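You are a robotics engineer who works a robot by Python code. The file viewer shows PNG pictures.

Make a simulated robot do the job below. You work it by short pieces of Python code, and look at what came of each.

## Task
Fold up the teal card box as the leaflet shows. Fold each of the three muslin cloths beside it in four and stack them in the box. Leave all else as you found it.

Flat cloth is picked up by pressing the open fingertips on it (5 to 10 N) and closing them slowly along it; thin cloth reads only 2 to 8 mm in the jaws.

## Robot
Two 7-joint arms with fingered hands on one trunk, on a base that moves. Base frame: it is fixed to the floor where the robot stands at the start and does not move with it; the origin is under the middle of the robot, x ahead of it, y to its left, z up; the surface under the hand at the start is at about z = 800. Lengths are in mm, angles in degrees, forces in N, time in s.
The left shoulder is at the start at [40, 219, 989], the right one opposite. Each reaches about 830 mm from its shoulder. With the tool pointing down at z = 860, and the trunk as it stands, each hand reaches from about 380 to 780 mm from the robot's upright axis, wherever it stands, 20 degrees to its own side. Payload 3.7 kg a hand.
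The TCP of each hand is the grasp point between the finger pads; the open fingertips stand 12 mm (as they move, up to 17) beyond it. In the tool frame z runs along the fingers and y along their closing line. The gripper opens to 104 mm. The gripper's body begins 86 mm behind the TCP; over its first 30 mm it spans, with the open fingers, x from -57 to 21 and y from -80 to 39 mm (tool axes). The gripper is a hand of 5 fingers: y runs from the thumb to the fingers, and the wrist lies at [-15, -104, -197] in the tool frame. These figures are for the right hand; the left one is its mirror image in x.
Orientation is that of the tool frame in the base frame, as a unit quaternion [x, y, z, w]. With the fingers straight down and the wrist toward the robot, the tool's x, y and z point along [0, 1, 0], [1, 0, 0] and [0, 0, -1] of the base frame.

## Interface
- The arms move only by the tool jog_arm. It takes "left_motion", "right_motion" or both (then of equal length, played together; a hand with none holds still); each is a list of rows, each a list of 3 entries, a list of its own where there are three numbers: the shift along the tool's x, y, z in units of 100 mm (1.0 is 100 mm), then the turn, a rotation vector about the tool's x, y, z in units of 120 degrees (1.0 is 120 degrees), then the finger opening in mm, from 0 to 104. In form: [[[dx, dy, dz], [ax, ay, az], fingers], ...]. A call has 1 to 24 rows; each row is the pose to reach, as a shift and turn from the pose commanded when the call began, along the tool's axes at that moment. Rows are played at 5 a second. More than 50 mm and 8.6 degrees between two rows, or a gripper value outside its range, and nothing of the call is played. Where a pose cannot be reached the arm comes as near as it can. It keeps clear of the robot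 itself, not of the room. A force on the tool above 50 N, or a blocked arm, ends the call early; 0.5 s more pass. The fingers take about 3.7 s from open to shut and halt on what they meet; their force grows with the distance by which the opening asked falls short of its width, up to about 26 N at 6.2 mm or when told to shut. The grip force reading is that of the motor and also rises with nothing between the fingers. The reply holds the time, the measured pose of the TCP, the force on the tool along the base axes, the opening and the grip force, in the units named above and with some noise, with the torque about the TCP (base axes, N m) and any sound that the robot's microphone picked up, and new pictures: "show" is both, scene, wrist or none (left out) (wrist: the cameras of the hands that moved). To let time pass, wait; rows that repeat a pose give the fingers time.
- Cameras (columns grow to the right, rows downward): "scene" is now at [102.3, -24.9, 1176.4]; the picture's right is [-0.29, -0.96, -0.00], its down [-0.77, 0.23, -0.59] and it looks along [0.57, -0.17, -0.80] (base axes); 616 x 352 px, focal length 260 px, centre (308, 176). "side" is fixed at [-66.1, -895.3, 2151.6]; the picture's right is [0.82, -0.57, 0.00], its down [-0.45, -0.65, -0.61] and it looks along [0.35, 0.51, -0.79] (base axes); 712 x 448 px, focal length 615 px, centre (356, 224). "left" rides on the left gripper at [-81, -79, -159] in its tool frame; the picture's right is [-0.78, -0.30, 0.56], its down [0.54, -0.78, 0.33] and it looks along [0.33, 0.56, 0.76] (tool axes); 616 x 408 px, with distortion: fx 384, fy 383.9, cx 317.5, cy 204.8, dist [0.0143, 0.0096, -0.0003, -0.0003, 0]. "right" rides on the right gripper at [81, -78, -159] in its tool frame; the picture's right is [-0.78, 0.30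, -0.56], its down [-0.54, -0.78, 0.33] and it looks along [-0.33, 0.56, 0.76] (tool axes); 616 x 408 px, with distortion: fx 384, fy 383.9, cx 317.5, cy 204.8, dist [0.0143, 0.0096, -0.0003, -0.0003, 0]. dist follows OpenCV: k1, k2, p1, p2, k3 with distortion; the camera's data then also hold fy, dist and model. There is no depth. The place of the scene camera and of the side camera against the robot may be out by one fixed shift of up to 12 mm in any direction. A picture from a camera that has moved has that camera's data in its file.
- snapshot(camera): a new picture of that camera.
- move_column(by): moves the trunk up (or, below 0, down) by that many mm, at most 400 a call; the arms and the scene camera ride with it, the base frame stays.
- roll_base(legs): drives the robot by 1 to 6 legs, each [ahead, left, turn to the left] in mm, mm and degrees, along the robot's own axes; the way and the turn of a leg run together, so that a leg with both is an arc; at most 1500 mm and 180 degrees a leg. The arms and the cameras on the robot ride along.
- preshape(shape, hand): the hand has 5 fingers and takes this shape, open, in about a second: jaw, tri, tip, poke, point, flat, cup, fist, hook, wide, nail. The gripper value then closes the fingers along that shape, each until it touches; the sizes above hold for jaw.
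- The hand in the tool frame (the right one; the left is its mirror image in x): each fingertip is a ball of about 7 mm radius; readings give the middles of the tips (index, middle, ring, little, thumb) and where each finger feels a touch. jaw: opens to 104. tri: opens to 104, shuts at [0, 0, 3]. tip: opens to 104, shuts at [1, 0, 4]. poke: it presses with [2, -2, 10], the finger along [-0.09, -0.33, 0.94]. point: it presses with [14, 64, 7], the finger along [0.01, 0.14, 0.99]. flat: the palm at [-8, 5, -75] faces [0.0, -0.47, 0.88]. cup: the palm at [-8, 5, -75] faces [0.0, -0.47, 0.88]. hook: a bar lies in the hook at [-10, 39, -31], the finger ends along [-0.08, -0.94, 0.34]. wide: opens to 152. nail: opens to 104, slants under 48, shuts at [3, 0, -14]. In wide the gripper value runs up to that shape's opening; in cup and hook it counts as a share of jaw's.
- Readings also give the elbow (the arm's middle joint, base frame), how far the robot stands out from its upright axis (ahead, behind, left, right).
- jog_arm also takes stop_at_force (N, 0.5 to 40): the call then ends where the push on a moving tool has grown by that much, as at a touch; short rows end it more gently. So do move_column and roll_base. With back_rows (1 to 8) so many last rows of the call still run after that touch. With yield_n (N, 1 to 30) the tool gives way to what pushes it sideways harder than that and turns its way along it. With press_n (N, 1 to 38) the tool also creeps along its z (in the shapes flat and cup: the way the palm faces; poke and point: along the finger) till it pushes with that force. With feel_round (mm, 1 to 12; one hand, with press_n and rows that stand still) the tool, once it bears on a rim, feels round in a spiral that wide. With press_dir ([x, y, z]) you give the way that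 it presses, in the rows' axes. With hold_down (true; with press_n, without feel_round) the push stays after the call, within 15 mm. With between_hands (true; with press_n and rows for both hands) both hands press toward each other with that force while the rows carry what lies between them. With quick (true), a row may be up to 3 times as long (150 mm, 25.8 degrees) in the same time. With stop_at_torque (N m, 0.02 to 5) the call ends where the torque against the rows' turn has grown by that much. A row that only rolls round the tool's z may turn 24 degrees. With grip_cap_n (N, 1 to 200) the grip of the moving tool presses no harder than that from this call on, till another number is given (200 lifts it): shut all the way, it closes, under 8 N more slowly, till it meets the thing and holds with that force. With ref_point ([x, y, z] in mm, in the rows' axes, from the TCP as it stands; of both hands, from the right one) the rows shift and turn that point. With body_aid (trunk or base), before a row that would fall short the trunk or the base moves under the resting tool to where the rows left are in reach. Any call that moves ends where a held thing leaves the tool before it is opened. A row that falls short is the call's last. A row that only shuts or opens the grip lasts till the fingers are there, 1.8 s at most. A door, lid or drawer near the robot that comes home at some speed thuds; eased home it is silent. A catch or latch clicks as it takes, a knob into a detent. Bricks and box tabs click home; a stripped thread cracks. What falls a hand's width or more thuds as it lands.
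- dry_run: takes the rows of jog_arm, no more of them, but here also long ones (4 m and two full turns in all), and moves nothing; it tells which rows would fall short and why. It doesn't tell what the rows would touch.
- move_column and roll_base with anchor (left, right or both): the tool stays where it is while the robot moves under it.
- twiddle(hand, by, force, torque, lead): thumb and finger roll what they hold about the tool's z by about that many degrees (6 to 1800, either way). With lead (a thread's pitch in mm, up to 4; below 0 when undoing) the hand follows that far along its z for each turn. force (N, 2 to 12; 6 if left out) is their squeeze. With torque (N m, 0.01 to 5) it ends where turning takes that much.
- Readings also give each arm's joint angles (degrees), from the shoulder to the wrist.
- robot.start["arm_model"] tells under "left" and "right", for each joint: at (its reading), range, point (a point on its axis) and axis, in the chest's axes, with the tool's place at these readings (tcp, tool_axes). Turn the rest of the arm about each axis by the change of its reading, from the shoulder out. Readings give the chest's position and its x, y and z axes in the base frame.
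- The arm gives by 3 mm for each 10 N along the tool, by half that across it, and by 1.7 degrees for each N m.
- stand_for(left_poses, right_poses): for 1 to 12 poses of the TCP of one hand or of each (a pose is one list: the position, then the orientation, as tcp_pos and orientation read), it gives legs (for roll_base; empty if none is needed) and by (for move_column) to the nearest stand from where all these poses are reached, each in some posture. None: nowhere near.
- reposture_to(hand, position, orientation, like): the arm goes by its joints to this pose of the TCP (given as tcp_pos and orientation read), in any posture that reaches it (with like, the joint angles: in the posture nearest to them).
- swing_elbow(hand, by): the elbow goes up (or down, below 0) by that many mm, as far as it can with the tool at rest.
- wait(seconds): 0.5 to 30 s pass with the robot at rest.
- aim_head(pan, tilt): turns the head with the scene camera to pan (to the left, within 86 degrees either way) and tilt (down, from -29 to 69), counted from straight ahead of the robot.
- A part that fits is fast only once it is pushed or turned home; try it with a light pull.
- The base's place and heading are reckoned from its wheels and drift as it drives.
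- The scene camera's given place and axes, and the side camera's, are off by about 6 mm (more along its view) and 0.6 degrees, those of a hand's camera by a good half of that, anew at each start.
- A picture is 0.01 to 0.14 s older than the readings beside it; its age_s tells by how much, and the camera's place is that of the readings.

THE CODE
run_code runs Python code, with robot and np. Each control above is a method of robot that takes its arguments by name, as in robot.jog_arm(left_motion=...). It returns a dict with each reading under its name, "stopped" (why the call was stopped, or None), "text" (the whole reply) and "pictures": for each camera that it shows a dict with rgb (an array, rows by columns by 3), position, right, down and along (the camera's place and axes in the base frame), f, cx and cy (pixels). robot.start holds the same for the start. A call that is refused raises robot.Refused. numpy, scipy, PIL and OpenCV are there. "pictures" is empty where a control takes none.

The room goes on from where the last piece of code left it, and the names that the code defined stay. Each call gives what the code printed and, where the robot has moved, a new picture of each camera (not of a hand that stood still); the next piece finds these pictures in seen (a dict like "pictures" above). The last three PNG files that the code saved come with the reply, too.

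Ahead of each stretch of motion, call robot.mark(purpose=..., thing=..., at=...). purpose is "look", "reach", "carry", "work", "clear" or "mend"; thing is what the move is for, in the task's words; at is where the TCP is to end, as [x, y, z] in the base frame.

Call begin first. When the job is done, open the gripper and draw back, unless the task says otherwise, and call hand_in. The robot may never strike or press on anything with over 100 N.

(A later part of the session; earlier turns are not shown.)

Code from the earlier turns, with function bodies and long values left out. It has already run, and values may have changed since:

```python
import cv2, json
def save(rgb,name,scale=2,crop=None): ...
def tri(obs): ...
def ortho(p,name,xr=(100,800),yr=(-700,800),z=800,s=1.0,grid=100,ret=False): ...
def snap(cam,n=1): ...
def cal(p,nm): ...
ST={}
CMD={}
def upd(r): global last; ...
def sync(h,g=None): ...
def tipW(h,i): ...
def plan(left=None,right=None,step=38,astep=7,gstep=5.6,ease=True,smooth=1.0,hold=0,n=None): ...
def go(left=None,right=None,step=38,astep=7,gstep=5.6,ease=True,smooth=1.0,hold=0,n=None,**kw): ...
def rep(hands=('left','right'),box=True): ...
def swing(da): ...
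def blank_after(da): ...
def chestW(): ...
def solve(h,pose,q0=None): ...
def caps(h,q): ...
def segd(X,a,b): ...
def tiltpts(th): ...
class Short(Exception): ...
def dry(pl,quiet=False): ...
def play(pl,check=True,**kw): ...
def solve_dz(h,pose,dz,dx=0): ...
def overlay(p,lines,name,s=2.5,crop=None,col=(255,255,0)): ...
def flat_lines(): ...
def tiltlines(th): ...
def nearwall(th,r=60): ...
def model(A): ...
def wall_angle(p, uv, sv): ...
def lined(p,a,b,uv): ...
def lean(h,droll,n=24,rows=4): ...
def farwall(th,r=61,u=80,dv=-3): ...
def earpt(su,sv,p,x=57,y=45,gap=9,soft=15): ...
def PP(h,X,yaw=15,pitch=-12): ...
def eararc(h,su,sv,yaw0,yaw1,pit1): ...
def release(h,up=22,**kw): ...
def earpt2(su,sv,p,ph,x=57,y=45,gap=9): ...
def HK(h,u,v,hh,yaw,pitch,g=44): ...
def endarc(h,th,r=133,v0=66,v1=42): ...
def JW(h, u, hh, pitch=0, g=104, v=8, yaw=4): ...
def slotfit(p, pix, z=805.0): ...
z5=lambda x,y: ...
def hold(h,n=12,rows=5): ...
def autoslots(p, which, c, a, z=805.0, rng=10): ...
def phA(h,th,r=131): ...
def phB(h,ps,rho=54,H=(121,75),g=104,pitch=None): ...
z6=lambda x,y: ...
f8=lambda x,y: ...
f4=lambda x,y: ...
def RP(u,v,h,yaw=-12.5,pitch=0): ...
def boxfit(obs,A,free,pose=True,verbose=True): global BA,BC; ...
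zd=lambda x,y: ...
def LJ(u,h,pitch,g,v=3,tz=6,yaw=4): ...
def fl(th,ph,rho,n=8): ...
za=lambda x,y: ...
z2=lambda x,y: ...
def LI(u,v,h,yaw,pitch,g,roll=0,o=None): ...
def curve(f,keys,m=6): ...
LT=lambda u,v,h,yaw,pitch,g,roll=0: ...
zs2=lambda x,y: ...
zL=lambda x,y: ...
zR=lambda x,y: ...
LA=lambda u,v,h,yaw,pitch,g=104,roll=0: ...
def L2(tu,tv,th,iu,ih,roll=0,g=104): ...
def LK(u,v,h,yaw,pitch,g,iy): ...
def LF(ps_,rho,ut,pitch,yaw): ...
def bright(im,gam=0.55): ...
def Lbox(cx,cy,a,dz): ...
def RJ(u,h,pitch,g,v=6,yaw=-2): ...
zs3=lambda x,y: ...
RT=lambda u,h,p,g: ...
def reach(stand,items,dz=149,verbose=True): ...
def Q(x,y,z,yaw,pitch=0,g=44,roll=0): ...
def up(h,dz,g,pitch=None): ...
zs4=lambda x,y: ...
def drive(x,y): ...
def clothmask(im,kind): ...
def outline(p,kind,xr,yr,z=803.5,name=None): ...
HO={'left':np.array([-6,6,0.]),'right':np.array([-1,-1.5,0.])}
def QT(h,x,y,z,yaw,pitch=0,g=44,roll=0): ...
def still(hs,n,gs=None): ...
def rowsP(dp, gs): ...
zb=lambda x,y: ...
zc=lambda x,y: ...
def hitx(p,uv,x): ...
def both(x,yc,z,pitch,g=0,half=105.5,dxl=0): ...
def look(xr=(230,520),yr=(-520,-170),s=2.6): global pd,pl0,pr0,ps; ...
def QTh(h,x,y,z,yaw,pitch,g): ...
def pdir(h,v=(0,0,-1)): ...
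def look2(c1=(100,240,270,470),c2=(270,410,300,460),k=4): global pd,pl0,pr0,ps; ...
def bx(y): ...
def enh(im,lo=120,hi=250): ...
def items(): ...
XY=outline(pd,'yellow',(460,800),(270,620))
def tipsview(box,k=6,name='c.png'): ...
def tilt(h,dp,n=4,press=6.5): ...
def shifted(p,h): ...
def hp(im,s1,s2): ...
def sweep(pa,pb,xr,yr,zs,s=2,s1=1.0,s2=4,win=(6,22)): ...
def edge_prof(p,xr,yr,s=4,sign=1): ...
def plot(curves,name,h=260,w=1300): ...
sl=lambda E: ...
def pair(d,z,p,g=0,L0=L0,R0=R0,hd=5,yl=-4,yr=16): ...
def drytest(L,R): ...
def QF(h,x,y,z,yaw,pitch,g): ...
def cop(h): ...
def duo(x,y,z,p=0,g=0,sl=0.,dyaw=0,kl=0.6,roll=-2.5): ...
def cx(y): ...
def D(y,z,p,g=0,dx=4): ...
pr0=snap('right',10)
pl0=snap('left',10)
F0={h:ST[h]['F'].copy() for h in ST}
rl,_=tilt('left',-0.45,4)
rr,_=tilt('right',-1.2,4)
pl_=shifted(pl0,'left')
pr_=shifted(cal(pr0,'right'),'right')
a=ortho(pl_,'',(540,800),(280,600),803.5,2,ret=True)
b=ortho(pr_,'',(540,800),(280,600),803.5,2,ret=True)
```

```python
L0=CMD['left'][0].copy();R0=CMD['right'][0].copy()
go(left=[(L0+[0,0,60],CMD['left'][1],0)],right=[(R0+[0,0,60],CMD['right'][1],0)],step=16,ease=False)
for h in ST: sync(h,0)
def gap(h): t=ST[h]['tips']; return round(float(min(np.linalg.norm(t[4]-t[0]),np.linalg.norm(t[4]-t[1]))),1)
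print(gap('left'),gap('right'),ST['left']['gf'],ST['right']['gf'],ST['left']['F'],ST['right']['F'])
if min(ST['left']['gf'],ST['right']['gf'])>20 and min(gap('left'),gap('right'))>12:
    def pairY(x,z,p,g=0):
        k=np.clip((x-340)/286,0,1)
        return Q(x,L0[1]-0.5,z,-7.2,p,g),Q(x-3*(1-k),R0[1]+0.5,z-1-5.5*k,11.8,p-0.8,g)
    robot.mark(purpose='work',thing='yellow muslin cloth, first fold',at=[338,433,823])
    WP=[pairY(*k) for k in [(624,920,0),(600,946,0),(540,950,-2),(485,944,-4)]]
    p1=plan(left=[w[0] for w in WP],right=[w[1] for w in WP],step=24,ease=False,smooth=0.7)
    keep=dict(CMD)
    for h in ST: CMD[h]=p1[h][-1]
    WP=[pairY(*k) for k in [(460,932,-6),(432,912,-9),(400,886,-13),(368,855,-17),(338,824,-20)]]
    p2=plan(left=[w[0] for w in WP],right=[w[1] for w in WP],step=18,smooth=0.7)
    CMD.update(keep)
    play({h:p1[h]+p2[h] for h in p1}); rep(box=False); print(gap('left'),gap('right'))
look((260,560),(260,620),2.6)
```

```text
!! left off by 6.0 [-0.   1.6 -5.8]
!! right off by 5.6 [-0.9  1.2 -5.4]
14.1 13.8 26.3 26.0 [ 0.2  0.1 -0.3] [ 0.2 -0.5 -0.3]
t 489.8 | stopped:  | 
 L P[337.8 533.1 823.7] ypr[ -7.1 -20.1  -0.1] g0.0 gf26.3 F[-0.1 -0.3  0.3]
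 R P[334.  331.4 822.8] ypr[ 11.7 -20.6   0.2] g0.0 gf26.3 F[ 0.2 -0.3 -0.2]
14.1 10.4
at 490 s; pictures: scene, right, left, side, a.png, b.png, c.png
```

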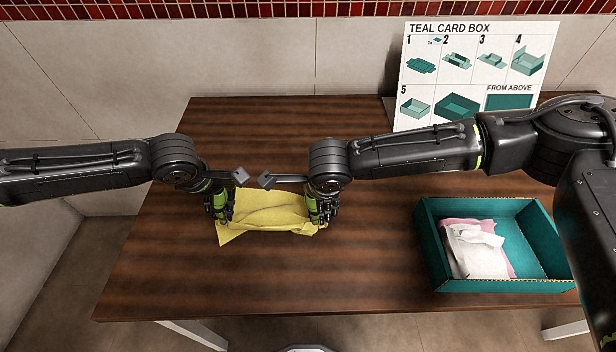

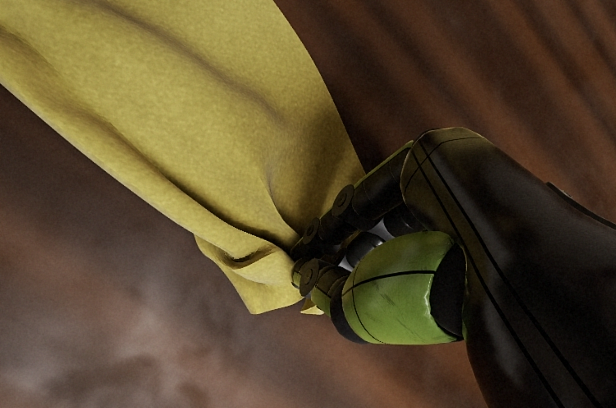

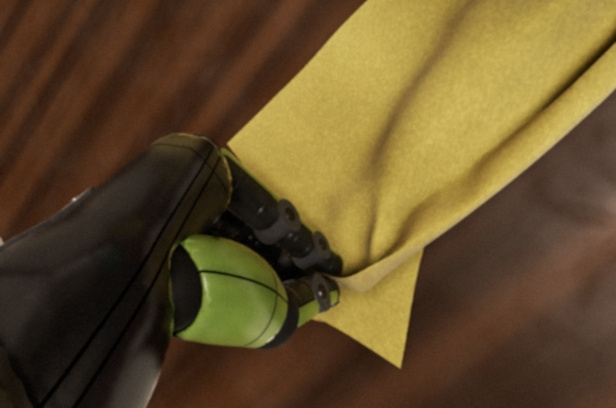

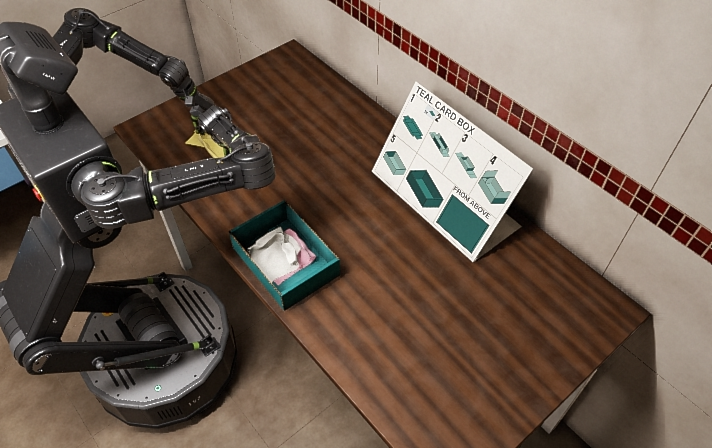

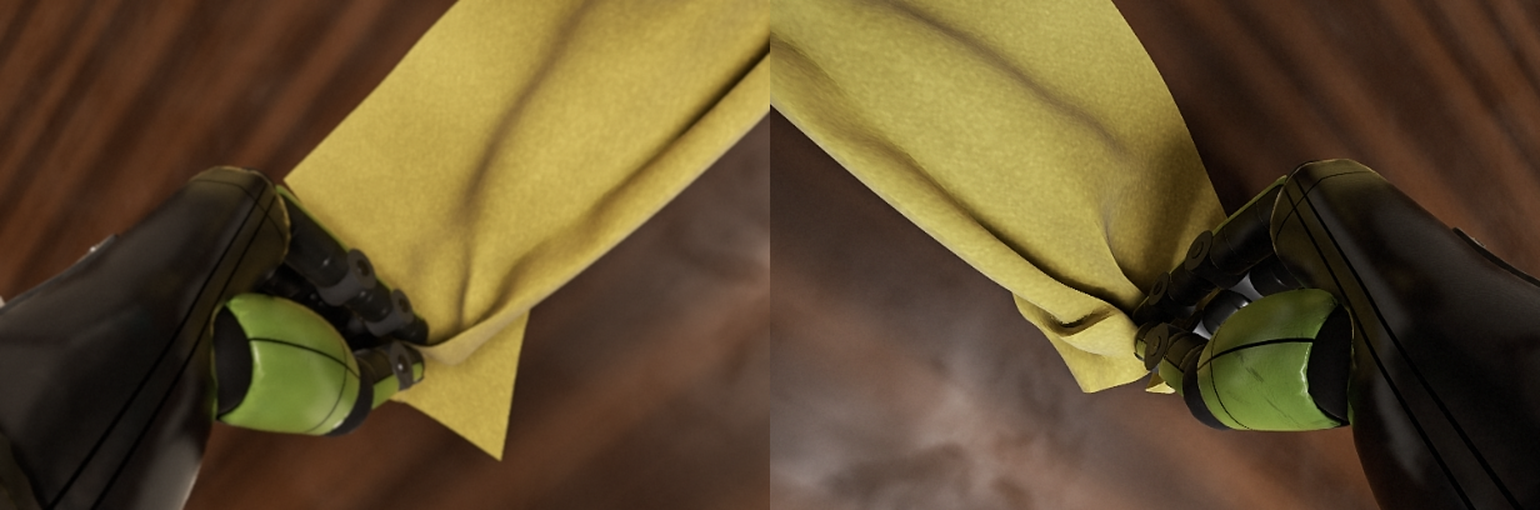

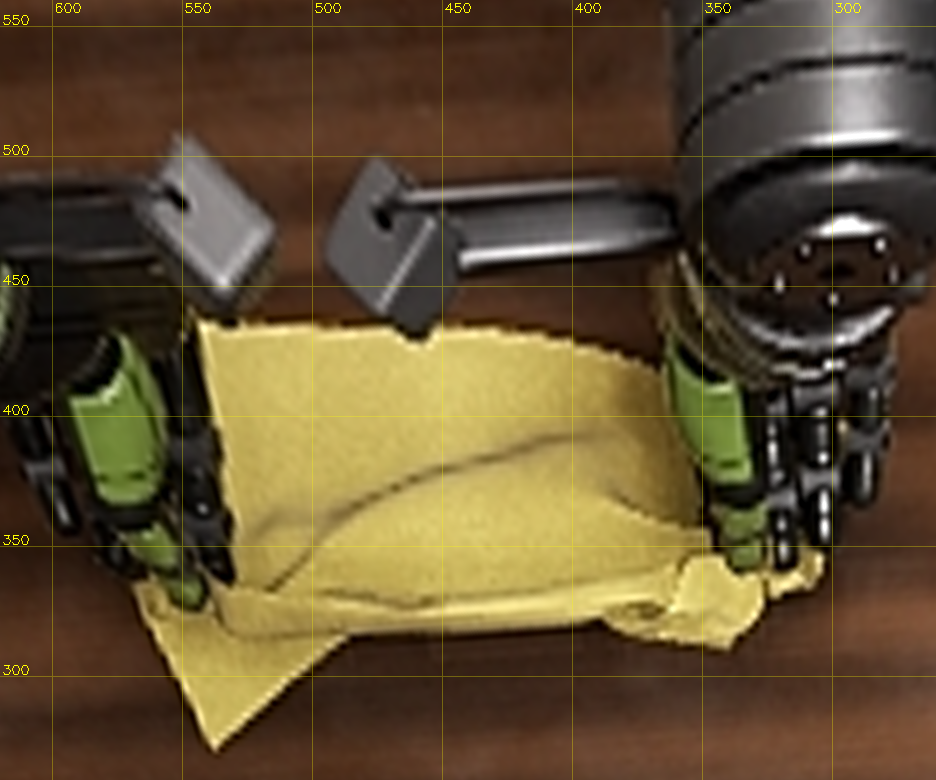

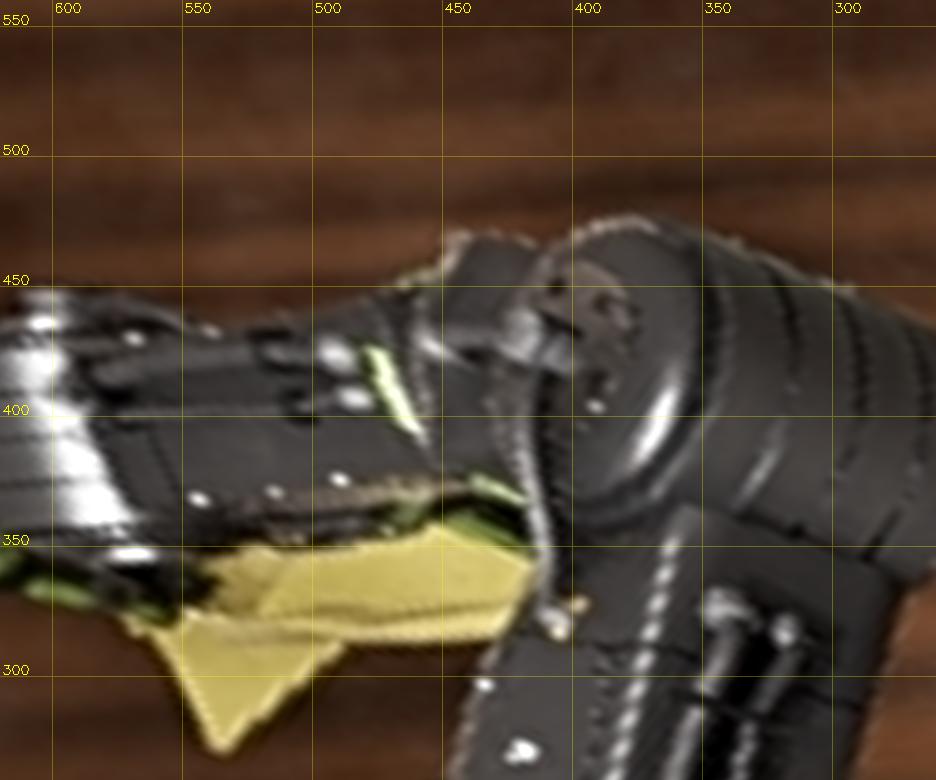

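```python
import inspect
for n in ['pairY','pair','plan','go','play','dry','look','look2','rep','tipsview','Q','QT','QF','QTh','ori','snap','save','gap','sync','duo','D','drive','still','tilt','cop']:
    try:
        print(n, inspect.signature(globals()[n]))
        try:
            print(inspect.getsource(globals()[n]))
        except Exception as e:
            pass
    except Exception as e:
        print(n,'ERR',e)
print(L0,R0)
print(CMD)
rep()
```

```text
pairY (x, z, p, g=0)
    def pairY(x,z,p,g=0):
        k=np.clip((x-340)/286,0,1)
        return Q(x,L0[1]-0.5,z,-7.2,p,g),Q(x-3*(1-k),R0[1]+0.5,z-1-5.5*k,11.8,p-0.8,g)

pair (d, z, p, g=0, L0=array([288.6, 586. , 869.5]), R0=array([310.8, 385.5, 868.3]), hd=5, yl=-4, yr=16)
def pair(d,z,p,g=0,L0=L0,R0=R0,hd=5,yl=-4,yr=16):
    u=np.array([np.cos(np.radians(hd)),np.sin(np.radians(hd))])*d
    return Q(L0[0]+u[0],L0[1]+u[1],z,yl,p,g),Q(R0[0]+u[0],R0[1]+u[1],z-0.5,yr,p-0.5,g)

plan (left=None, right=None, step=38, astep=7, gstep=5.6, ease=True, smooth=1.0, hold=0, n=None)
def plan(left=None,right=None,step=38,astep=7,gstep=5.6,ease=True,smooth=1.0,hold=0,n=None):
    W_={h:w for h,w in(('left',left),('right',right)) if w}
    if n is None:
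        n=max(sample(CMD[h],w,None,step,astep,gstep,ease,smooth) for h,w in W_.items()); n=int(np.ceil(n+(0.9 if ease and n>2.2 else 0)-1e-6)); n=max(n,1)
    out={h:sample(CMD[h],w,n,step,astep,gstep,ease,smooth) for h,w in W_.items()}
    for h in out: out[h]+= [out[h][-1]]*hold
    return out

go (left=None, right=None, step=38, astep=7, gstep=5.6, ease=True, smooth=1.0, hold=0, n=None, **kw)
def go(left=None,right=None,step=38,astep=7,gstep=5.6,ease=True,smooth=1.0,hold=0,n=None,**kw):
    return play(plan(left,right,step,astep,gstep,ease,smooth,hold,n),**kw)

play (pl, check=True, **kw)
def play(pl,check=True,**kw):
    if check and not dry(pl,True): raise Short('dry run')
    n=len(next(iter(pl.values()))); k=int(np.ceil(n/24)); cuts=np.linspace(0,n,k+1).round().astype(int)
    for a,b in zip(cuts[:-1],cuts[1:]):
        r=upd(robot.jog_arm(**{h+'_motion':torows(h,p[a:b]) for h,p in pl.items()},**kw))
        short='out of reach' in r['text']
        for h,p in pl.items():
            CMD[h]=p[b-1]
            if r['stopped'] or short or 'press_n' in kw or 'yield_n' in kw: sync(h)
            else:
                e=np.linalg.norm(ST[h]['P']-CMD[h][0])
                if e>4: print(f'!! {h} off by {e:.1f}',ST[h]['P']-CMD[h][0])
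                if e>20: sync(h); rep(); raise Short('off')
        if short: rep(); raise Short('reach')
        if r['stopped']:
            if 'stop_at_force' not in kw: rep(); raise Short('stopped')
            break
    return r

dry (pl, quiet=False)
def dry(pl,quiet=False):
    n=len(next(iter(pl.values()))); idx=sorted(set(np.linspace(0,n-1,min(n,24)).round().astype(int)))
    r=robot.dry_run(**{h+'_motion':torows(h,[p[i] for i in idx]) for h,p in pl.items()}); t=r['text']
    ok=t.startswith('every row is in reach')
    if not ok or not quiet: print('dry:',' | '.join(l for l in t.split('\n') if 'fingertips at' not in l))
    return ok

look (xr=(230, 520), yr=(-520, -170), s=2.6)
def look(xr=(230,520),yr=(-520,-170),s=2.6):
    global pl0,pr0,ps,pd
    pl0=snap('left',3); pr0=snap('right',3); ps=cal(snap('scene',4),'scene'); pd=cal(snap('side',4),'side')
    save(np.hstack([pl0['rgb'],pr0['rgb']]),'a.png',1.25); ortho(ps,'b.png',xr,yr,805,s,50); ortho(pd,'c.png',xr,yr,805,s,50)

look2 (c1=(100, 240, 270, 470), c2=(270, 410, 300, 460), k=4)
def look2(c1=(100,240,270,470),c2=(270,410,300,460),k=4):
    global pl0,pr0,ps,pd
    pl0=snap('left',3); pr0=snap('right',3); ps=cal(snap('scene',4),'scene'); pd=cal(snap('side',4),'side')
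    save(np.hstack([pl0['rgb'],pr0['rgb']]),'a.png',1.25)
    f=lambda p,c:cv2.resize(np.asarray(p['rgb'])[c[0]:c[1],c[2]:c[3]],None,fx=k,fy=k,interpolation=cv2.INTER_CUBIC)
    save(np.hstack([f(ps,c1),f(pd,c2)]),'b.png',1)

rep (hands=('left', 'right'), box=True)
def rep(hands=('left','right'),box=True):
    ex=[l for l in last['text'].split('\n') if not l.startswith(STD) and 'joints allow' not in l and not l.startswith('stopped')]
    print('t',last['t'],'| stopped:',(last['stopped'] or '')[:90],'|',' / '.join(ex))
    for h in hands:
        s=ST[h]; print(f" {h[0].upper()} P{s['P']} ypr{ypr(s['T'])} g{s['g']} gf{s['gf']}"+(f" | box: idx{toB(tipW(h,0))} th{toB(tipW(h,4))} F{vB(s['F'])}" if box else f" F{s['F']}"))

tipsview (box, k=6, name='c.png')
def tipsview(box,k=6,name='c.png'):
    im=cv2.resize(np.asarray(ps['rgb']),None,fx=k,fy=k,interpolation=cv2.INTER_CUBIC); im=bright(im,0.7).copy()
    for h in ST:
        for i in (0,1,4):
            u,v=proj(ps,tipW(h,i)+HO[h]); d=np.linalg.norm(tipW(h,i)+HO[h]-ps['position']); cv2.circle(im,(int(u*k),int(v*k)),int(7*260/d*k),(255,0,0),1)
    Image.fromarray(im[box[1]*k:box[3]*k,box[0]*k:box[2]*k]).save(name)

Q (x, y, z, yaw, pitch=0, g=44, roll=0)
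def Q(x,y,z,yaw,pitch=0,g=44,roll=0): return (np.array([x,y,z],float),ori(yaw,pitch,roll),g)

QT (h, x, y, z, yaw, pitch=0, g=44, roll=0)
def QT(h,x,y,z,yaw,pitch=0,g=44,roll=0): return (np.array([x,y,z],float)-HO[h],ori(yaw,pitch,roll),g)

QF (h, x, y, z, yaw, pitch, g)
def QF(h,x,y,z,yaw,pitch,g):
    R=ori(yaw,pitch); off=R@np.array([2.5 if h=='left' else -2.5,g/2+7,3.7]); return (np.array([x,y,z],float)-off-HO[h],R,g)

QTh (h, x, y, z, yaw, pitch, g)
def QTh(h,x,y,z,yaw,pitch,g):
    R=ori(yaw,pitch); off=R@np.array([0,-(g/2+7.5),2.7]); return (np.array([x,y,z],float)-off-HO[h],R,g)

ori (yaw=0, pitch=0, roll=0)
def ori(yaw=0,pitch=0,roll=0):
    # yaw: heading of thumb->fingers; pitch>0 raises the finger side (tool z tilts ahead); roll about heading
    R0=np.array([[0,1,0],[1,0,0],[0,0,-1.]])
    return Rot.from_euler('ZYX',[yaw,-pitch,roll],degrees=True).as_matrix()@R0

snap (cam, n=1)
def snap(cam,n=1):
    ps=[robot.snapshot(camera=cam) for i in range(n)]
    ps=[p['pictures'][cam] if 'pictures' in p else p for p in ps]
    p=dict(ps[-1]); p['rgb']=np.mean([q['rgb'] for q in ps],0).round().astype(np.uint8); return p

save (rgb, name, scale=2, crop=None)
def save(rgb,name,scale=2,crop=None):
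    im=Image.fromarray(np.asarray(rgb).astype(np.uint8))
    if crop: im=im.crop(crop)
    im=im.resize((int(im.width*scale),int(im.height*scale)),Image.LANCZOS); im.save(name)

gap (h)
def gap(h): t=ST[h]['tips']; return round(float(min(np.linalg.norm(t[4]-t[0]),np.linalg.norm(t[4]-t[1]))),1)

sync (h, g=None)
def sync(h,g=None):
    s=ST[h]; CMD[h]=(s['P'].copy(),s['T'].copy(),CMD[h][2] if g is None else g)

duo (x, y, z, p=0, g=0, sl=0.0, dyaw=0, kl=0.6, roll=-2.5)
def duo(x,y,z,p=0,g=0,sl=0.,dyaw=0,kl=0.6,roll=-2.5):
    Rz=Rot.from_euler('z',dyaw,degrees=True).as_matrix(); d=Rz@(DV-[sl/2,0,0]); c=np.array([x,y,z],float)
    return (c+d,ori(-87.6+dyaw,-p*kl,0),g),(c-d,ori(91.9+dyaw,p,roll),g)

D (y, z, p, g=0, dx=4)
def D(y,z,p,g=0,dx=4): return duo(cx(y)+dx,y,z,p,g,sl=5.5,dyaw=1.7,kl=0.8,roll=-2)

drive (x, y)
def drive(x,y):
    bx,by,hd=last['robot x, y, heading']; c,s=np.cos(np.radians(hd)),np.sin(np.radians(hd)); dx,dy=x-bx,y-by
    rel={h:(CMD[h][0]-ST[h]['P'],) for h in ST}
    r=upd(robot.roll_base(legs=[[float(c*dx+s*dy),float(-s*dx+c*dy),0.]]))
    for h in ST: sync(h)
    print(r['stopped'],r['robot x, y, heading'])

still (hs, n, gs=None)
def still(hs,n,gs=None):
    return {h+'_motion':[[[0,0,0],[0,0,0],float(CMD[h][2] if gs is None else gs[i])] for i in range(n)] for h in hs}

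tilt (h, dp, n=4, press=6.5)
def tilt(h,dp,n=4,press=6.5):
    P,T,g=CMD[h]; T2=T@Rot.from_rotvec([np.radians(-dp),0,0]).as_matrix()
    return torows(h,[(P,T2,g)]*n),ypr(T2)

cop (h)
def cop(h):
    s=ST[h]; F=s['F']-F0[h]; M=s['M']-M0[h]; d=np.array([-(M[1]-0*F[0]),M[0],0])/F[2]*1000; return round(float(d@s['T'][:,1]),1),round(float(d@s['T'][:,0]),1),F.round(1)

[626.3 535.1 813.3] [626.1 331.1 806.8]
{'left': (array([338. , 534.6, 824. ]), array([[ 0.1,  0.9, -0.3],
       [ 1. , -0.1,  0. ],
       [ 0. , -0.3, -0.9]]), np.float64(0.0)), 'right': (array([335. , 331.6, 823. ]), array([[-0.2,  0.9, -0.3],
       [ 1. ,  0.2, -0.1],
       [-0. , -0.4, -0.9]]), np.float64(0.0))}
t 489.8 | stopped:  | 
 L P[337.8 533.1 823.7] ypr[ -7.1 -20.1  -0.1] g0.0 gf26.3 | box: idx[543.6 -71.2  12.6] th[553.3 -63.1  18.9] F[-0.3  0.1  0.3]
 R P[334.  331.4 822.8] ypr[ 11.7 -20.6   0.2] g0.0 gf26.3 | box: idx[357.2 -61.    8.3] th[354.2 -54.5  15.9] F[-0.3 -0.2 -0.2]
at 490 s; pictures: none, as the robot has not moved
```

```python
look((200,720),(220,680),1.8)
```

```text
at 490 s; pictures: a.png, b.png, c.png
```

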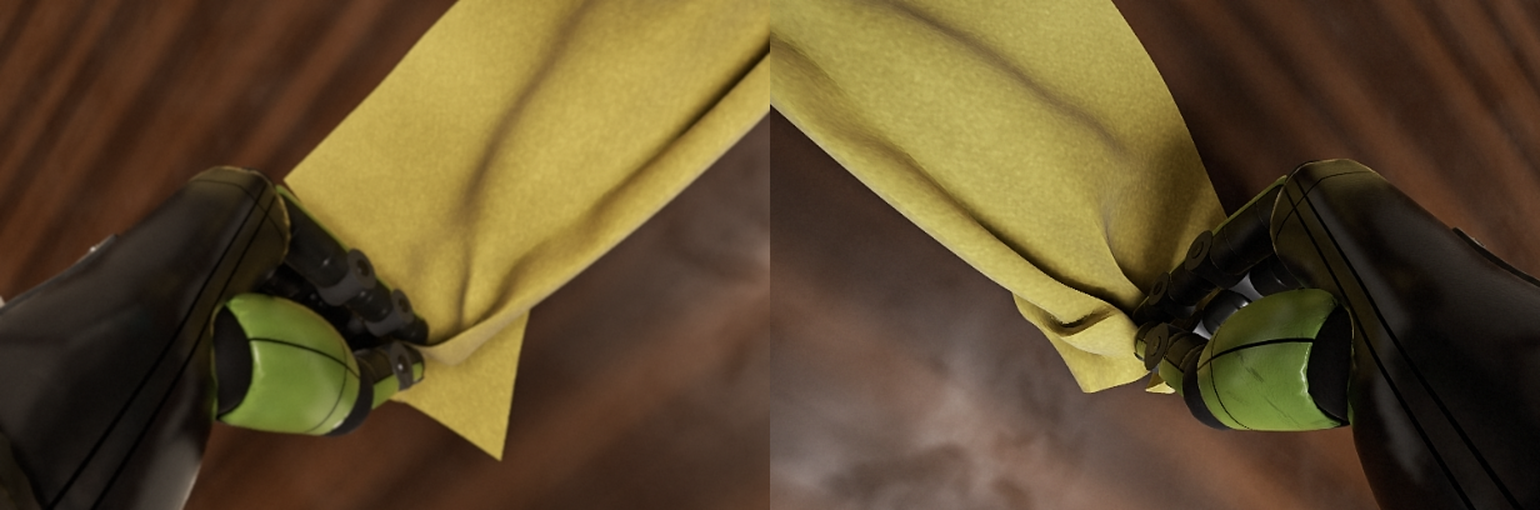

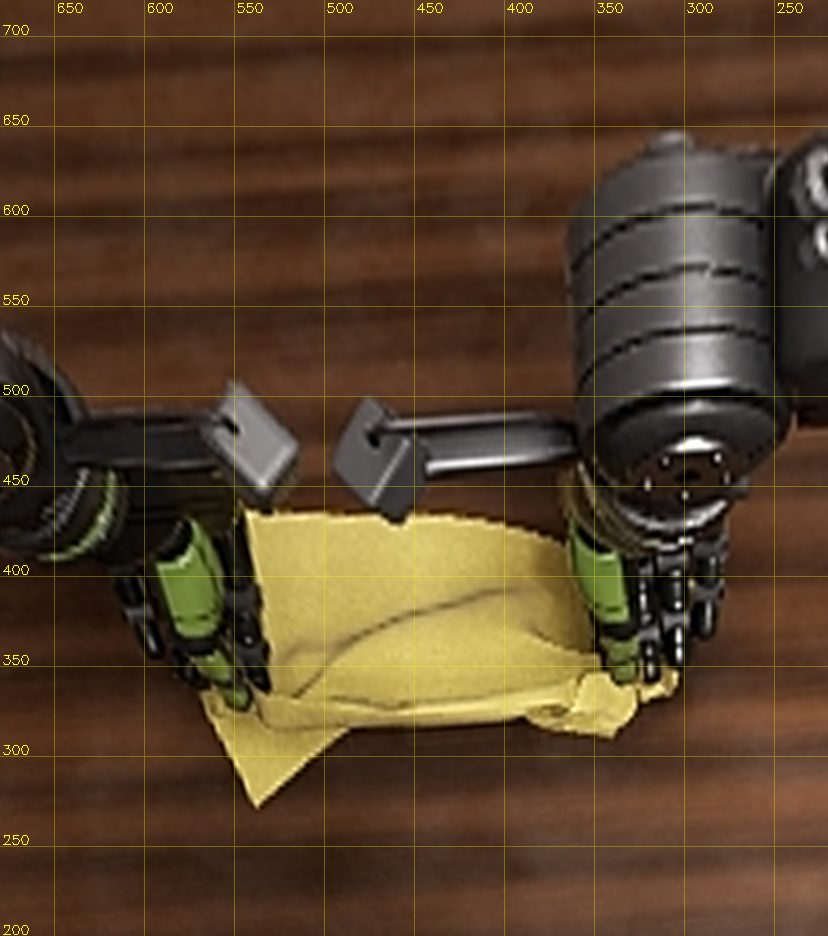

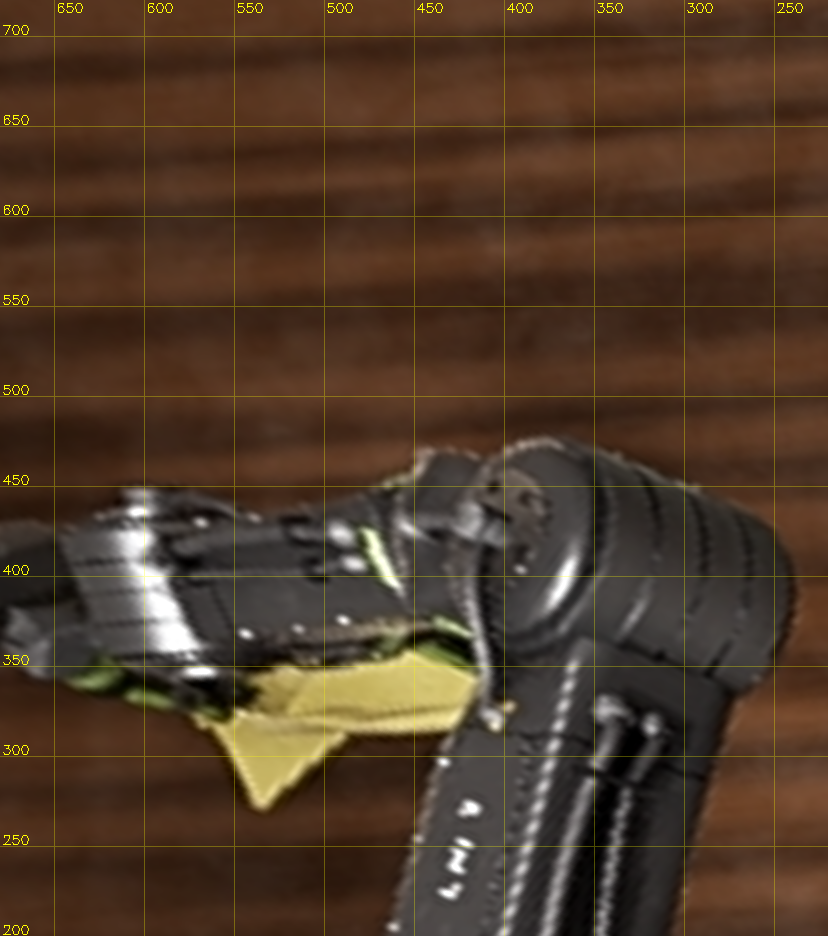

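```python
def pY(x,z,p,g=0,sp=0.): 
    return Q(x,534.6+sp/2,z,-7.2,p,g),Q(x-3,331.6-sp/2,z-1,11.8,p-0.6,g)
keys=[pY(340,850,-15),pY(338,890,-8),pY(325,935,-3),pY(312,965,0)]
robot.mark(purpose='mend',thing='yellow muslin cloth',at=[312,433,965])
pl=plan([k[0] for k in keys],[k[1] for k in keys],step=18,hold=2)
r=play(pl); rep(box=False); print(gap('left'),gap('right'))
look2(c1=(60,260,180,440),c2=(150,330,200,420),k=3)
```

```text
t 492.4 | stopped:  | left_mean force: [0.21, 0.24, -0.1] / right_mean force: [0.4, -0.53, -0.28]
 L P[312.  533.5 964.5] ypr[-7.1 -0.3  0.1] g0.0 gf26.4 F[ 0.3  0.1 -0.3]
 R P[307.7 331.2 963.8] ypr[11.7 -0.5 -0.1] g0.0 gf26.2 F[ 0.5 -0.3 -0.3]
14.1 10.4
Traceback (most recent call last):
  File "code228", line 7, in <module>
    look2(c1=(60,260,180,440),c2=(150,330,200,420),k=3)
    ~~~~~^^^^^^^^^^^^^^^^^^^^^^^^^^^^^^^^^^^^^^^^^^^^^^
  File "code159", line 10, in look2
    save(np.hstack([f(ps,c1),f(pd,c2)]),'b.png',1)
         ~~~~~~~~~^^^^^^^^^^^^^^^^^^^^^
ValueError: all the input array dimensions except for the concatenation axis must match exactly, but along dimension 0, the array at index 0 has size 600 and the array at index 1 has size 540
at 493 s; pictures: scene, right, left, side, a.png
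```

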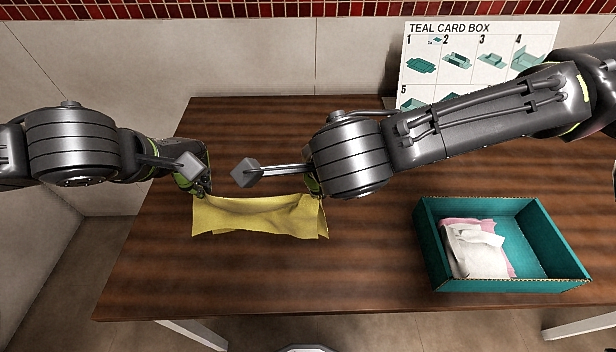

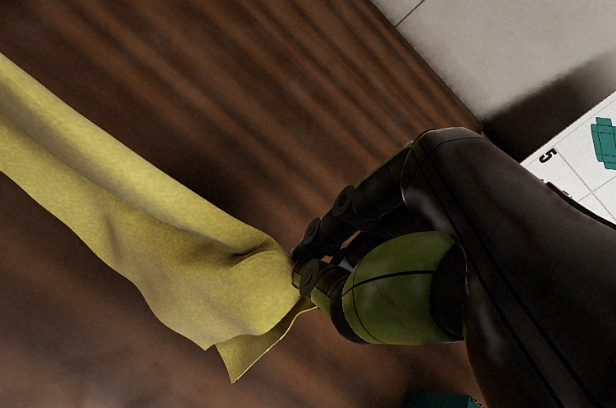

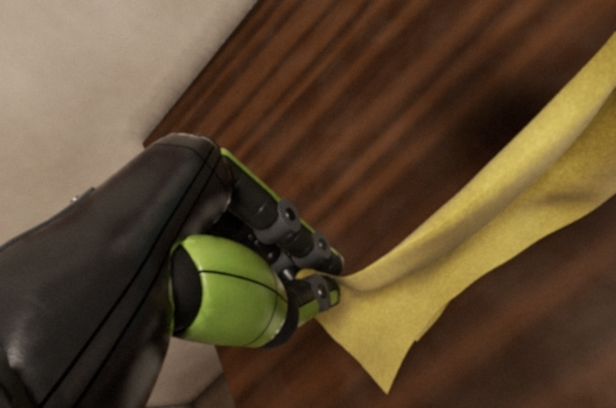

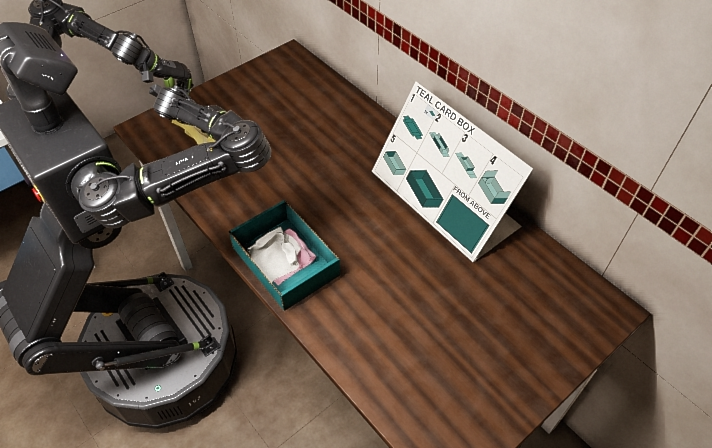

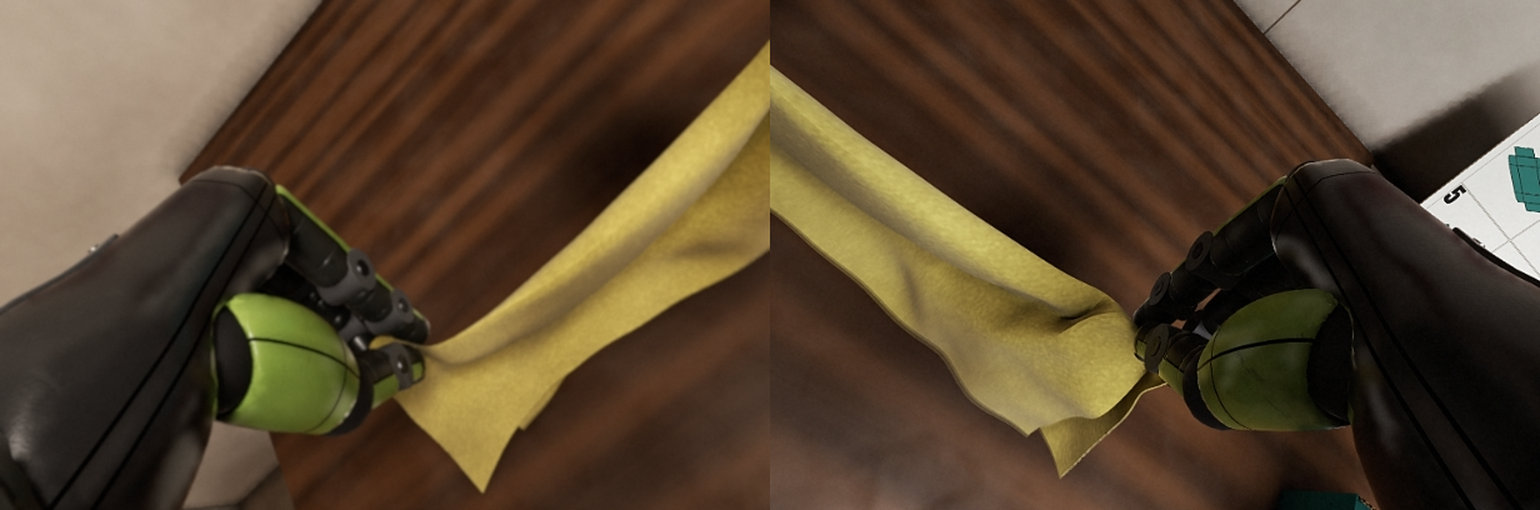

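```python
pl0=snap('left',3); pr0=snap('right',3); ps=cal(snap('scene',4),'scene'); pd=cal(snap('side',4),'side')
save(bright(ps['rgb'],0.8),'a.png',7,(160,150,360,270))
save(bright(pr0['rgb'],0.8),'b.png',3,(0,130,400,408))
save(bright(pl0['rgb'],0.8),'c.png',3,(250,130,616,408))
```

```text
at 493 s; pictures: a.png, b.png, c.png
```

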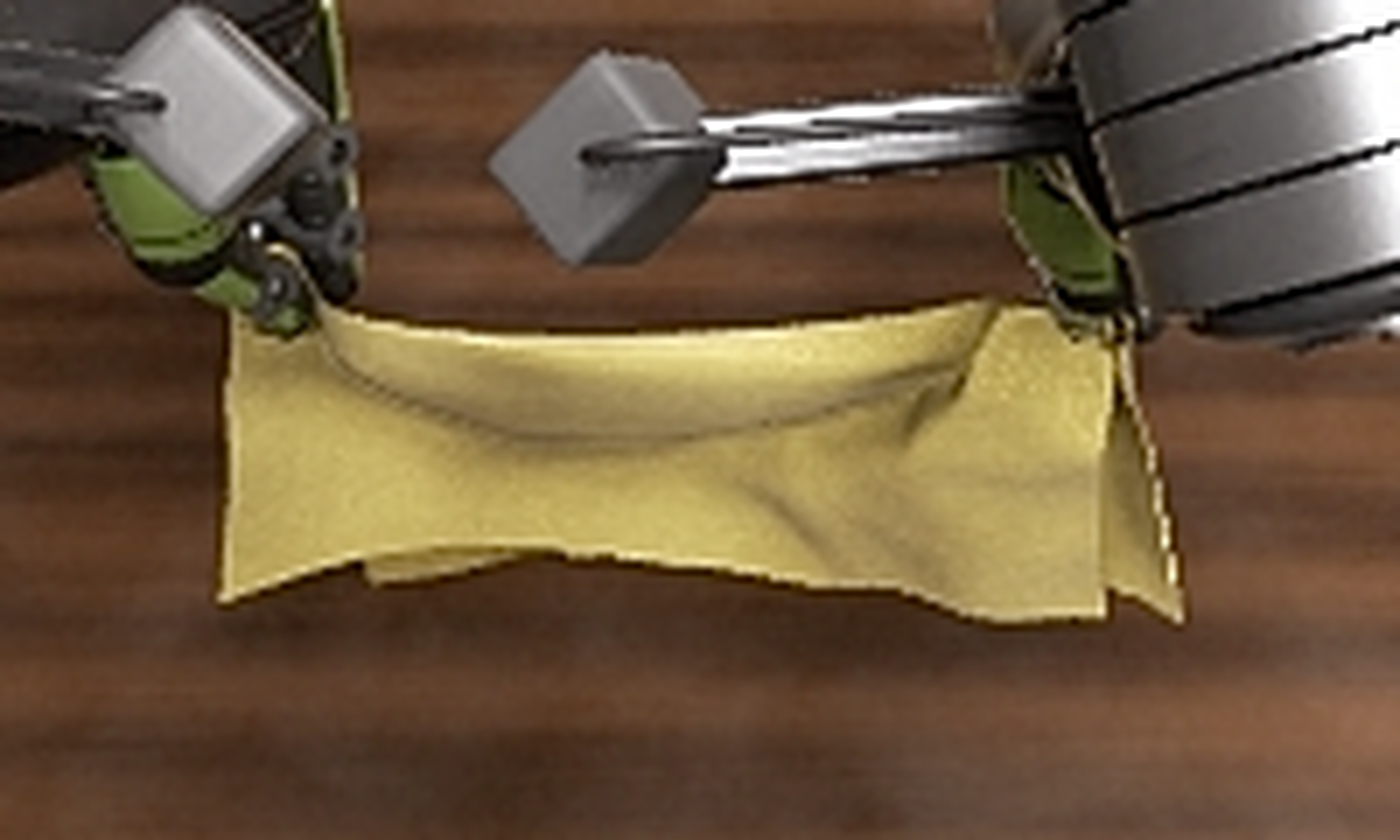

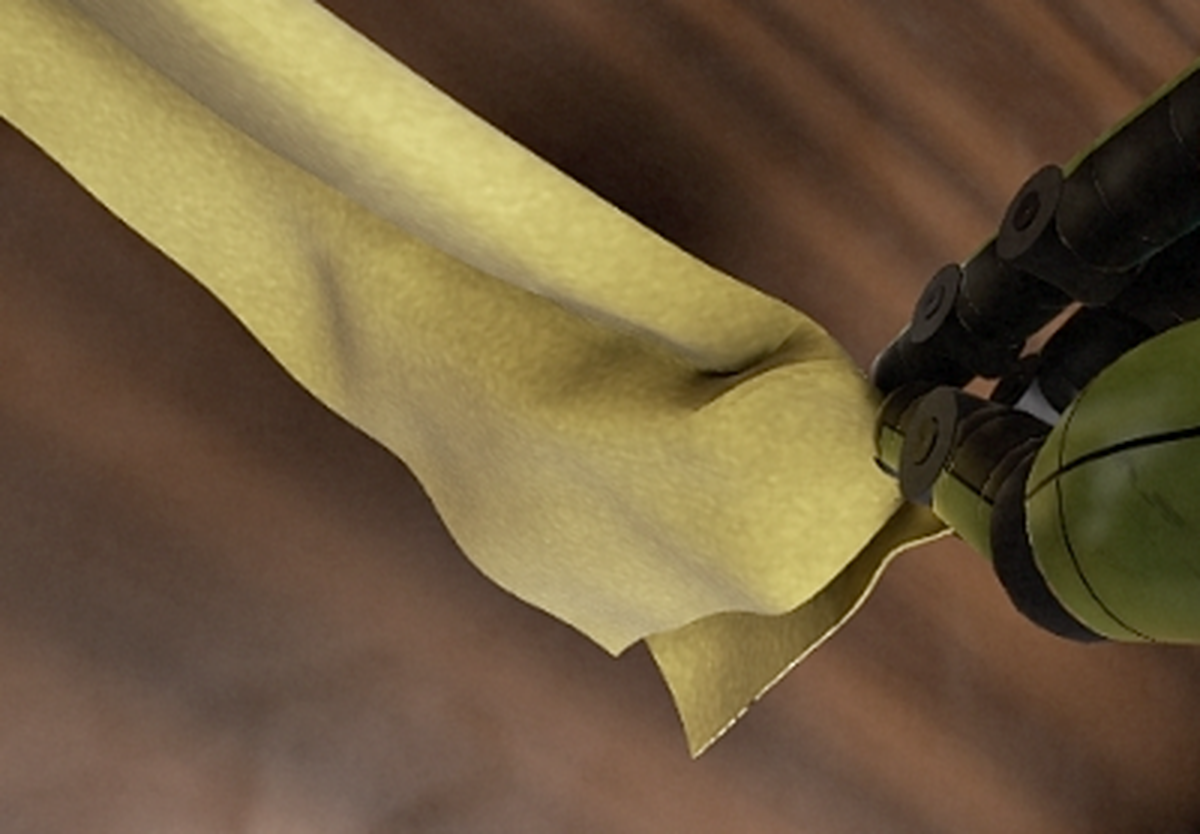

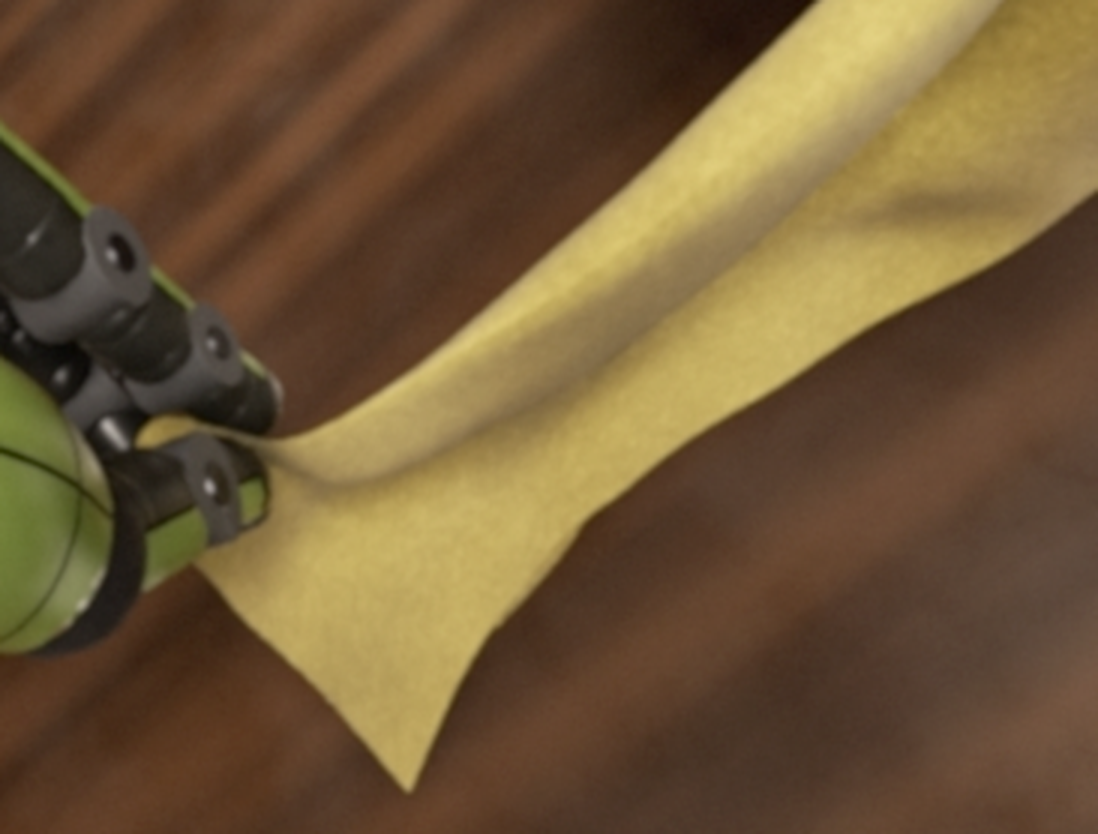

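```python
HO['left']=np.array([-7.5,4,0.]); HO['right']=np.array([4.5,-1.5,0.])
L=shifted(pl0,'left'); R=shifted(pr0,'right')
print('NL',tri([(ps,191.4,236.1),(L,386.7,394.3)]))
print('FL',tri([(ps,213.1,233.6),(L,416,344)]))
print('NR',tri([(ps,317.9,238.1),(R,205.7,349)]))
print('FR',tri([(ps,329,238.9),(R,231.3,382.3)]))
for h in ST: print(h,[ (tipW(h,i)+HO[h]).round(0) for i in range(5)])
print(last['text'])
```

```text
NL (array([259.2, 574.1, 872.8]), [np.float64(0.0), np.float64(0.0)])
FL (array([282. , 548.1, 842. ]), [np.float64(1.5), np.float64(1.5)])
NR (array([278.9, 326.6, 858.6]), [np.float64(0.8), np.float64(0.8)])
FR (array([269.4, 305.4, 876.6]), [np.float64(1.2), np.float64(1.2)])
left [array([308., 530., 959.]), array([307., 550., 961.]), array([306., 564., 965.]), array([312., 580., 977.]), array([297., 539., 962.])]
right [array([321., 338., 958.]), array([311., 318., 963.]), array([318., 302., 964.]), array([324., 288., 976.]), array([313., 334., 962.])]
t: 492.4
left_tcp_pos: [312.0, 533.5, 964.5]
left_orientation: [0.75, 0.662, -0.001, -0.003]
left_force: [0.3, 0.1, -0.3]
left_mean force: [0.21, 0.24, -0.1]
left_torque: [-0.04, 0.02, -0.03]
left_grip_width: 0.0
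left_gripper_force: 26.4
left_shape: jaw
left_fingertips: [[-7.0, 4.1, 5.0], [12.8, 0.8, 3.4], [26.7, -1.4, -0.6], [42.9, 2.0, -12.0], [1.0, -7.2, 2.4]]
left_joint angles: [98.8, 62.8, -93.8, 137.1, 62.1, -74.1, 67.6]
left_elbow: [90.0, 828.0, 1162.0]
right_tcp_pos: [307.7, 331.2, 963.8]
right_orientation: [0.631, 0.775, -0.004, -0.002]
right_force: [0.5, -0.3, -0.3]
right_mean force: [0.4, -0.53, -0.28]
right_torque: [0.02, 0.07, 0.03]
right_grip_width: 0.0
right_gripper_force: 26.2
right_shape: jaw
right_fingertips: [[6.3, 10.7, 6.1], [-11.4, -3.3, 1.3], [-28.2, 0.1, 0.1], [-43.4, 2.6, -11.8], [4.3, 1.6, 1.4]]
right_joint angles: [104.3, 24.7, -97.9, 129.9, 62.3, -85.8, 100.6]
right_elbow: [277.0, 13.0, 1209.0]
left joints allow a turn about the tool's z of: [230.0, -130.0]
right joints allow a turn about the tool's z of: [120.0, -250.0]
trunk travel left (down, up): [-376.0, 96.0]
robot x, y, heading: [-77.6, 323.5, 4.1]
stands out: [440.0, 360.0, 560.0, 400.0]
chest position: [-72.6, 323.6, 1138.0]
chest axes: [[0.9974, 0.0725, -0.0016], [-0.0725, 0.9974, -0.001], [0.0015, 0.0011, 1.0]]
head pan, tilt: [0.0, 50.0]
at 493 s; pictures: none, as the robot has not moved
```

```python
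import time; time.sleep(1.5)
pl0=snap('left',3); pr0=snap('right',3); ps=cal(snap('scene',4),'scene'); pd=cal(snap('side',4),'side')
save(bright(ps['rgb'],0.8),'a.png',7,(160,150,360,270))
save(np.hstack([bright(pl0['rgb'],0.8)[130:408,250:616],bright(pr0['rgb'],0.8)[130:408,0:400]]),'b.png',2)
save(bright(pd['rgb'],0.8),'c.png',8,(140,90,240,170))
```

```text
at 493 s; pictures: a.png, b.png, c.png
```

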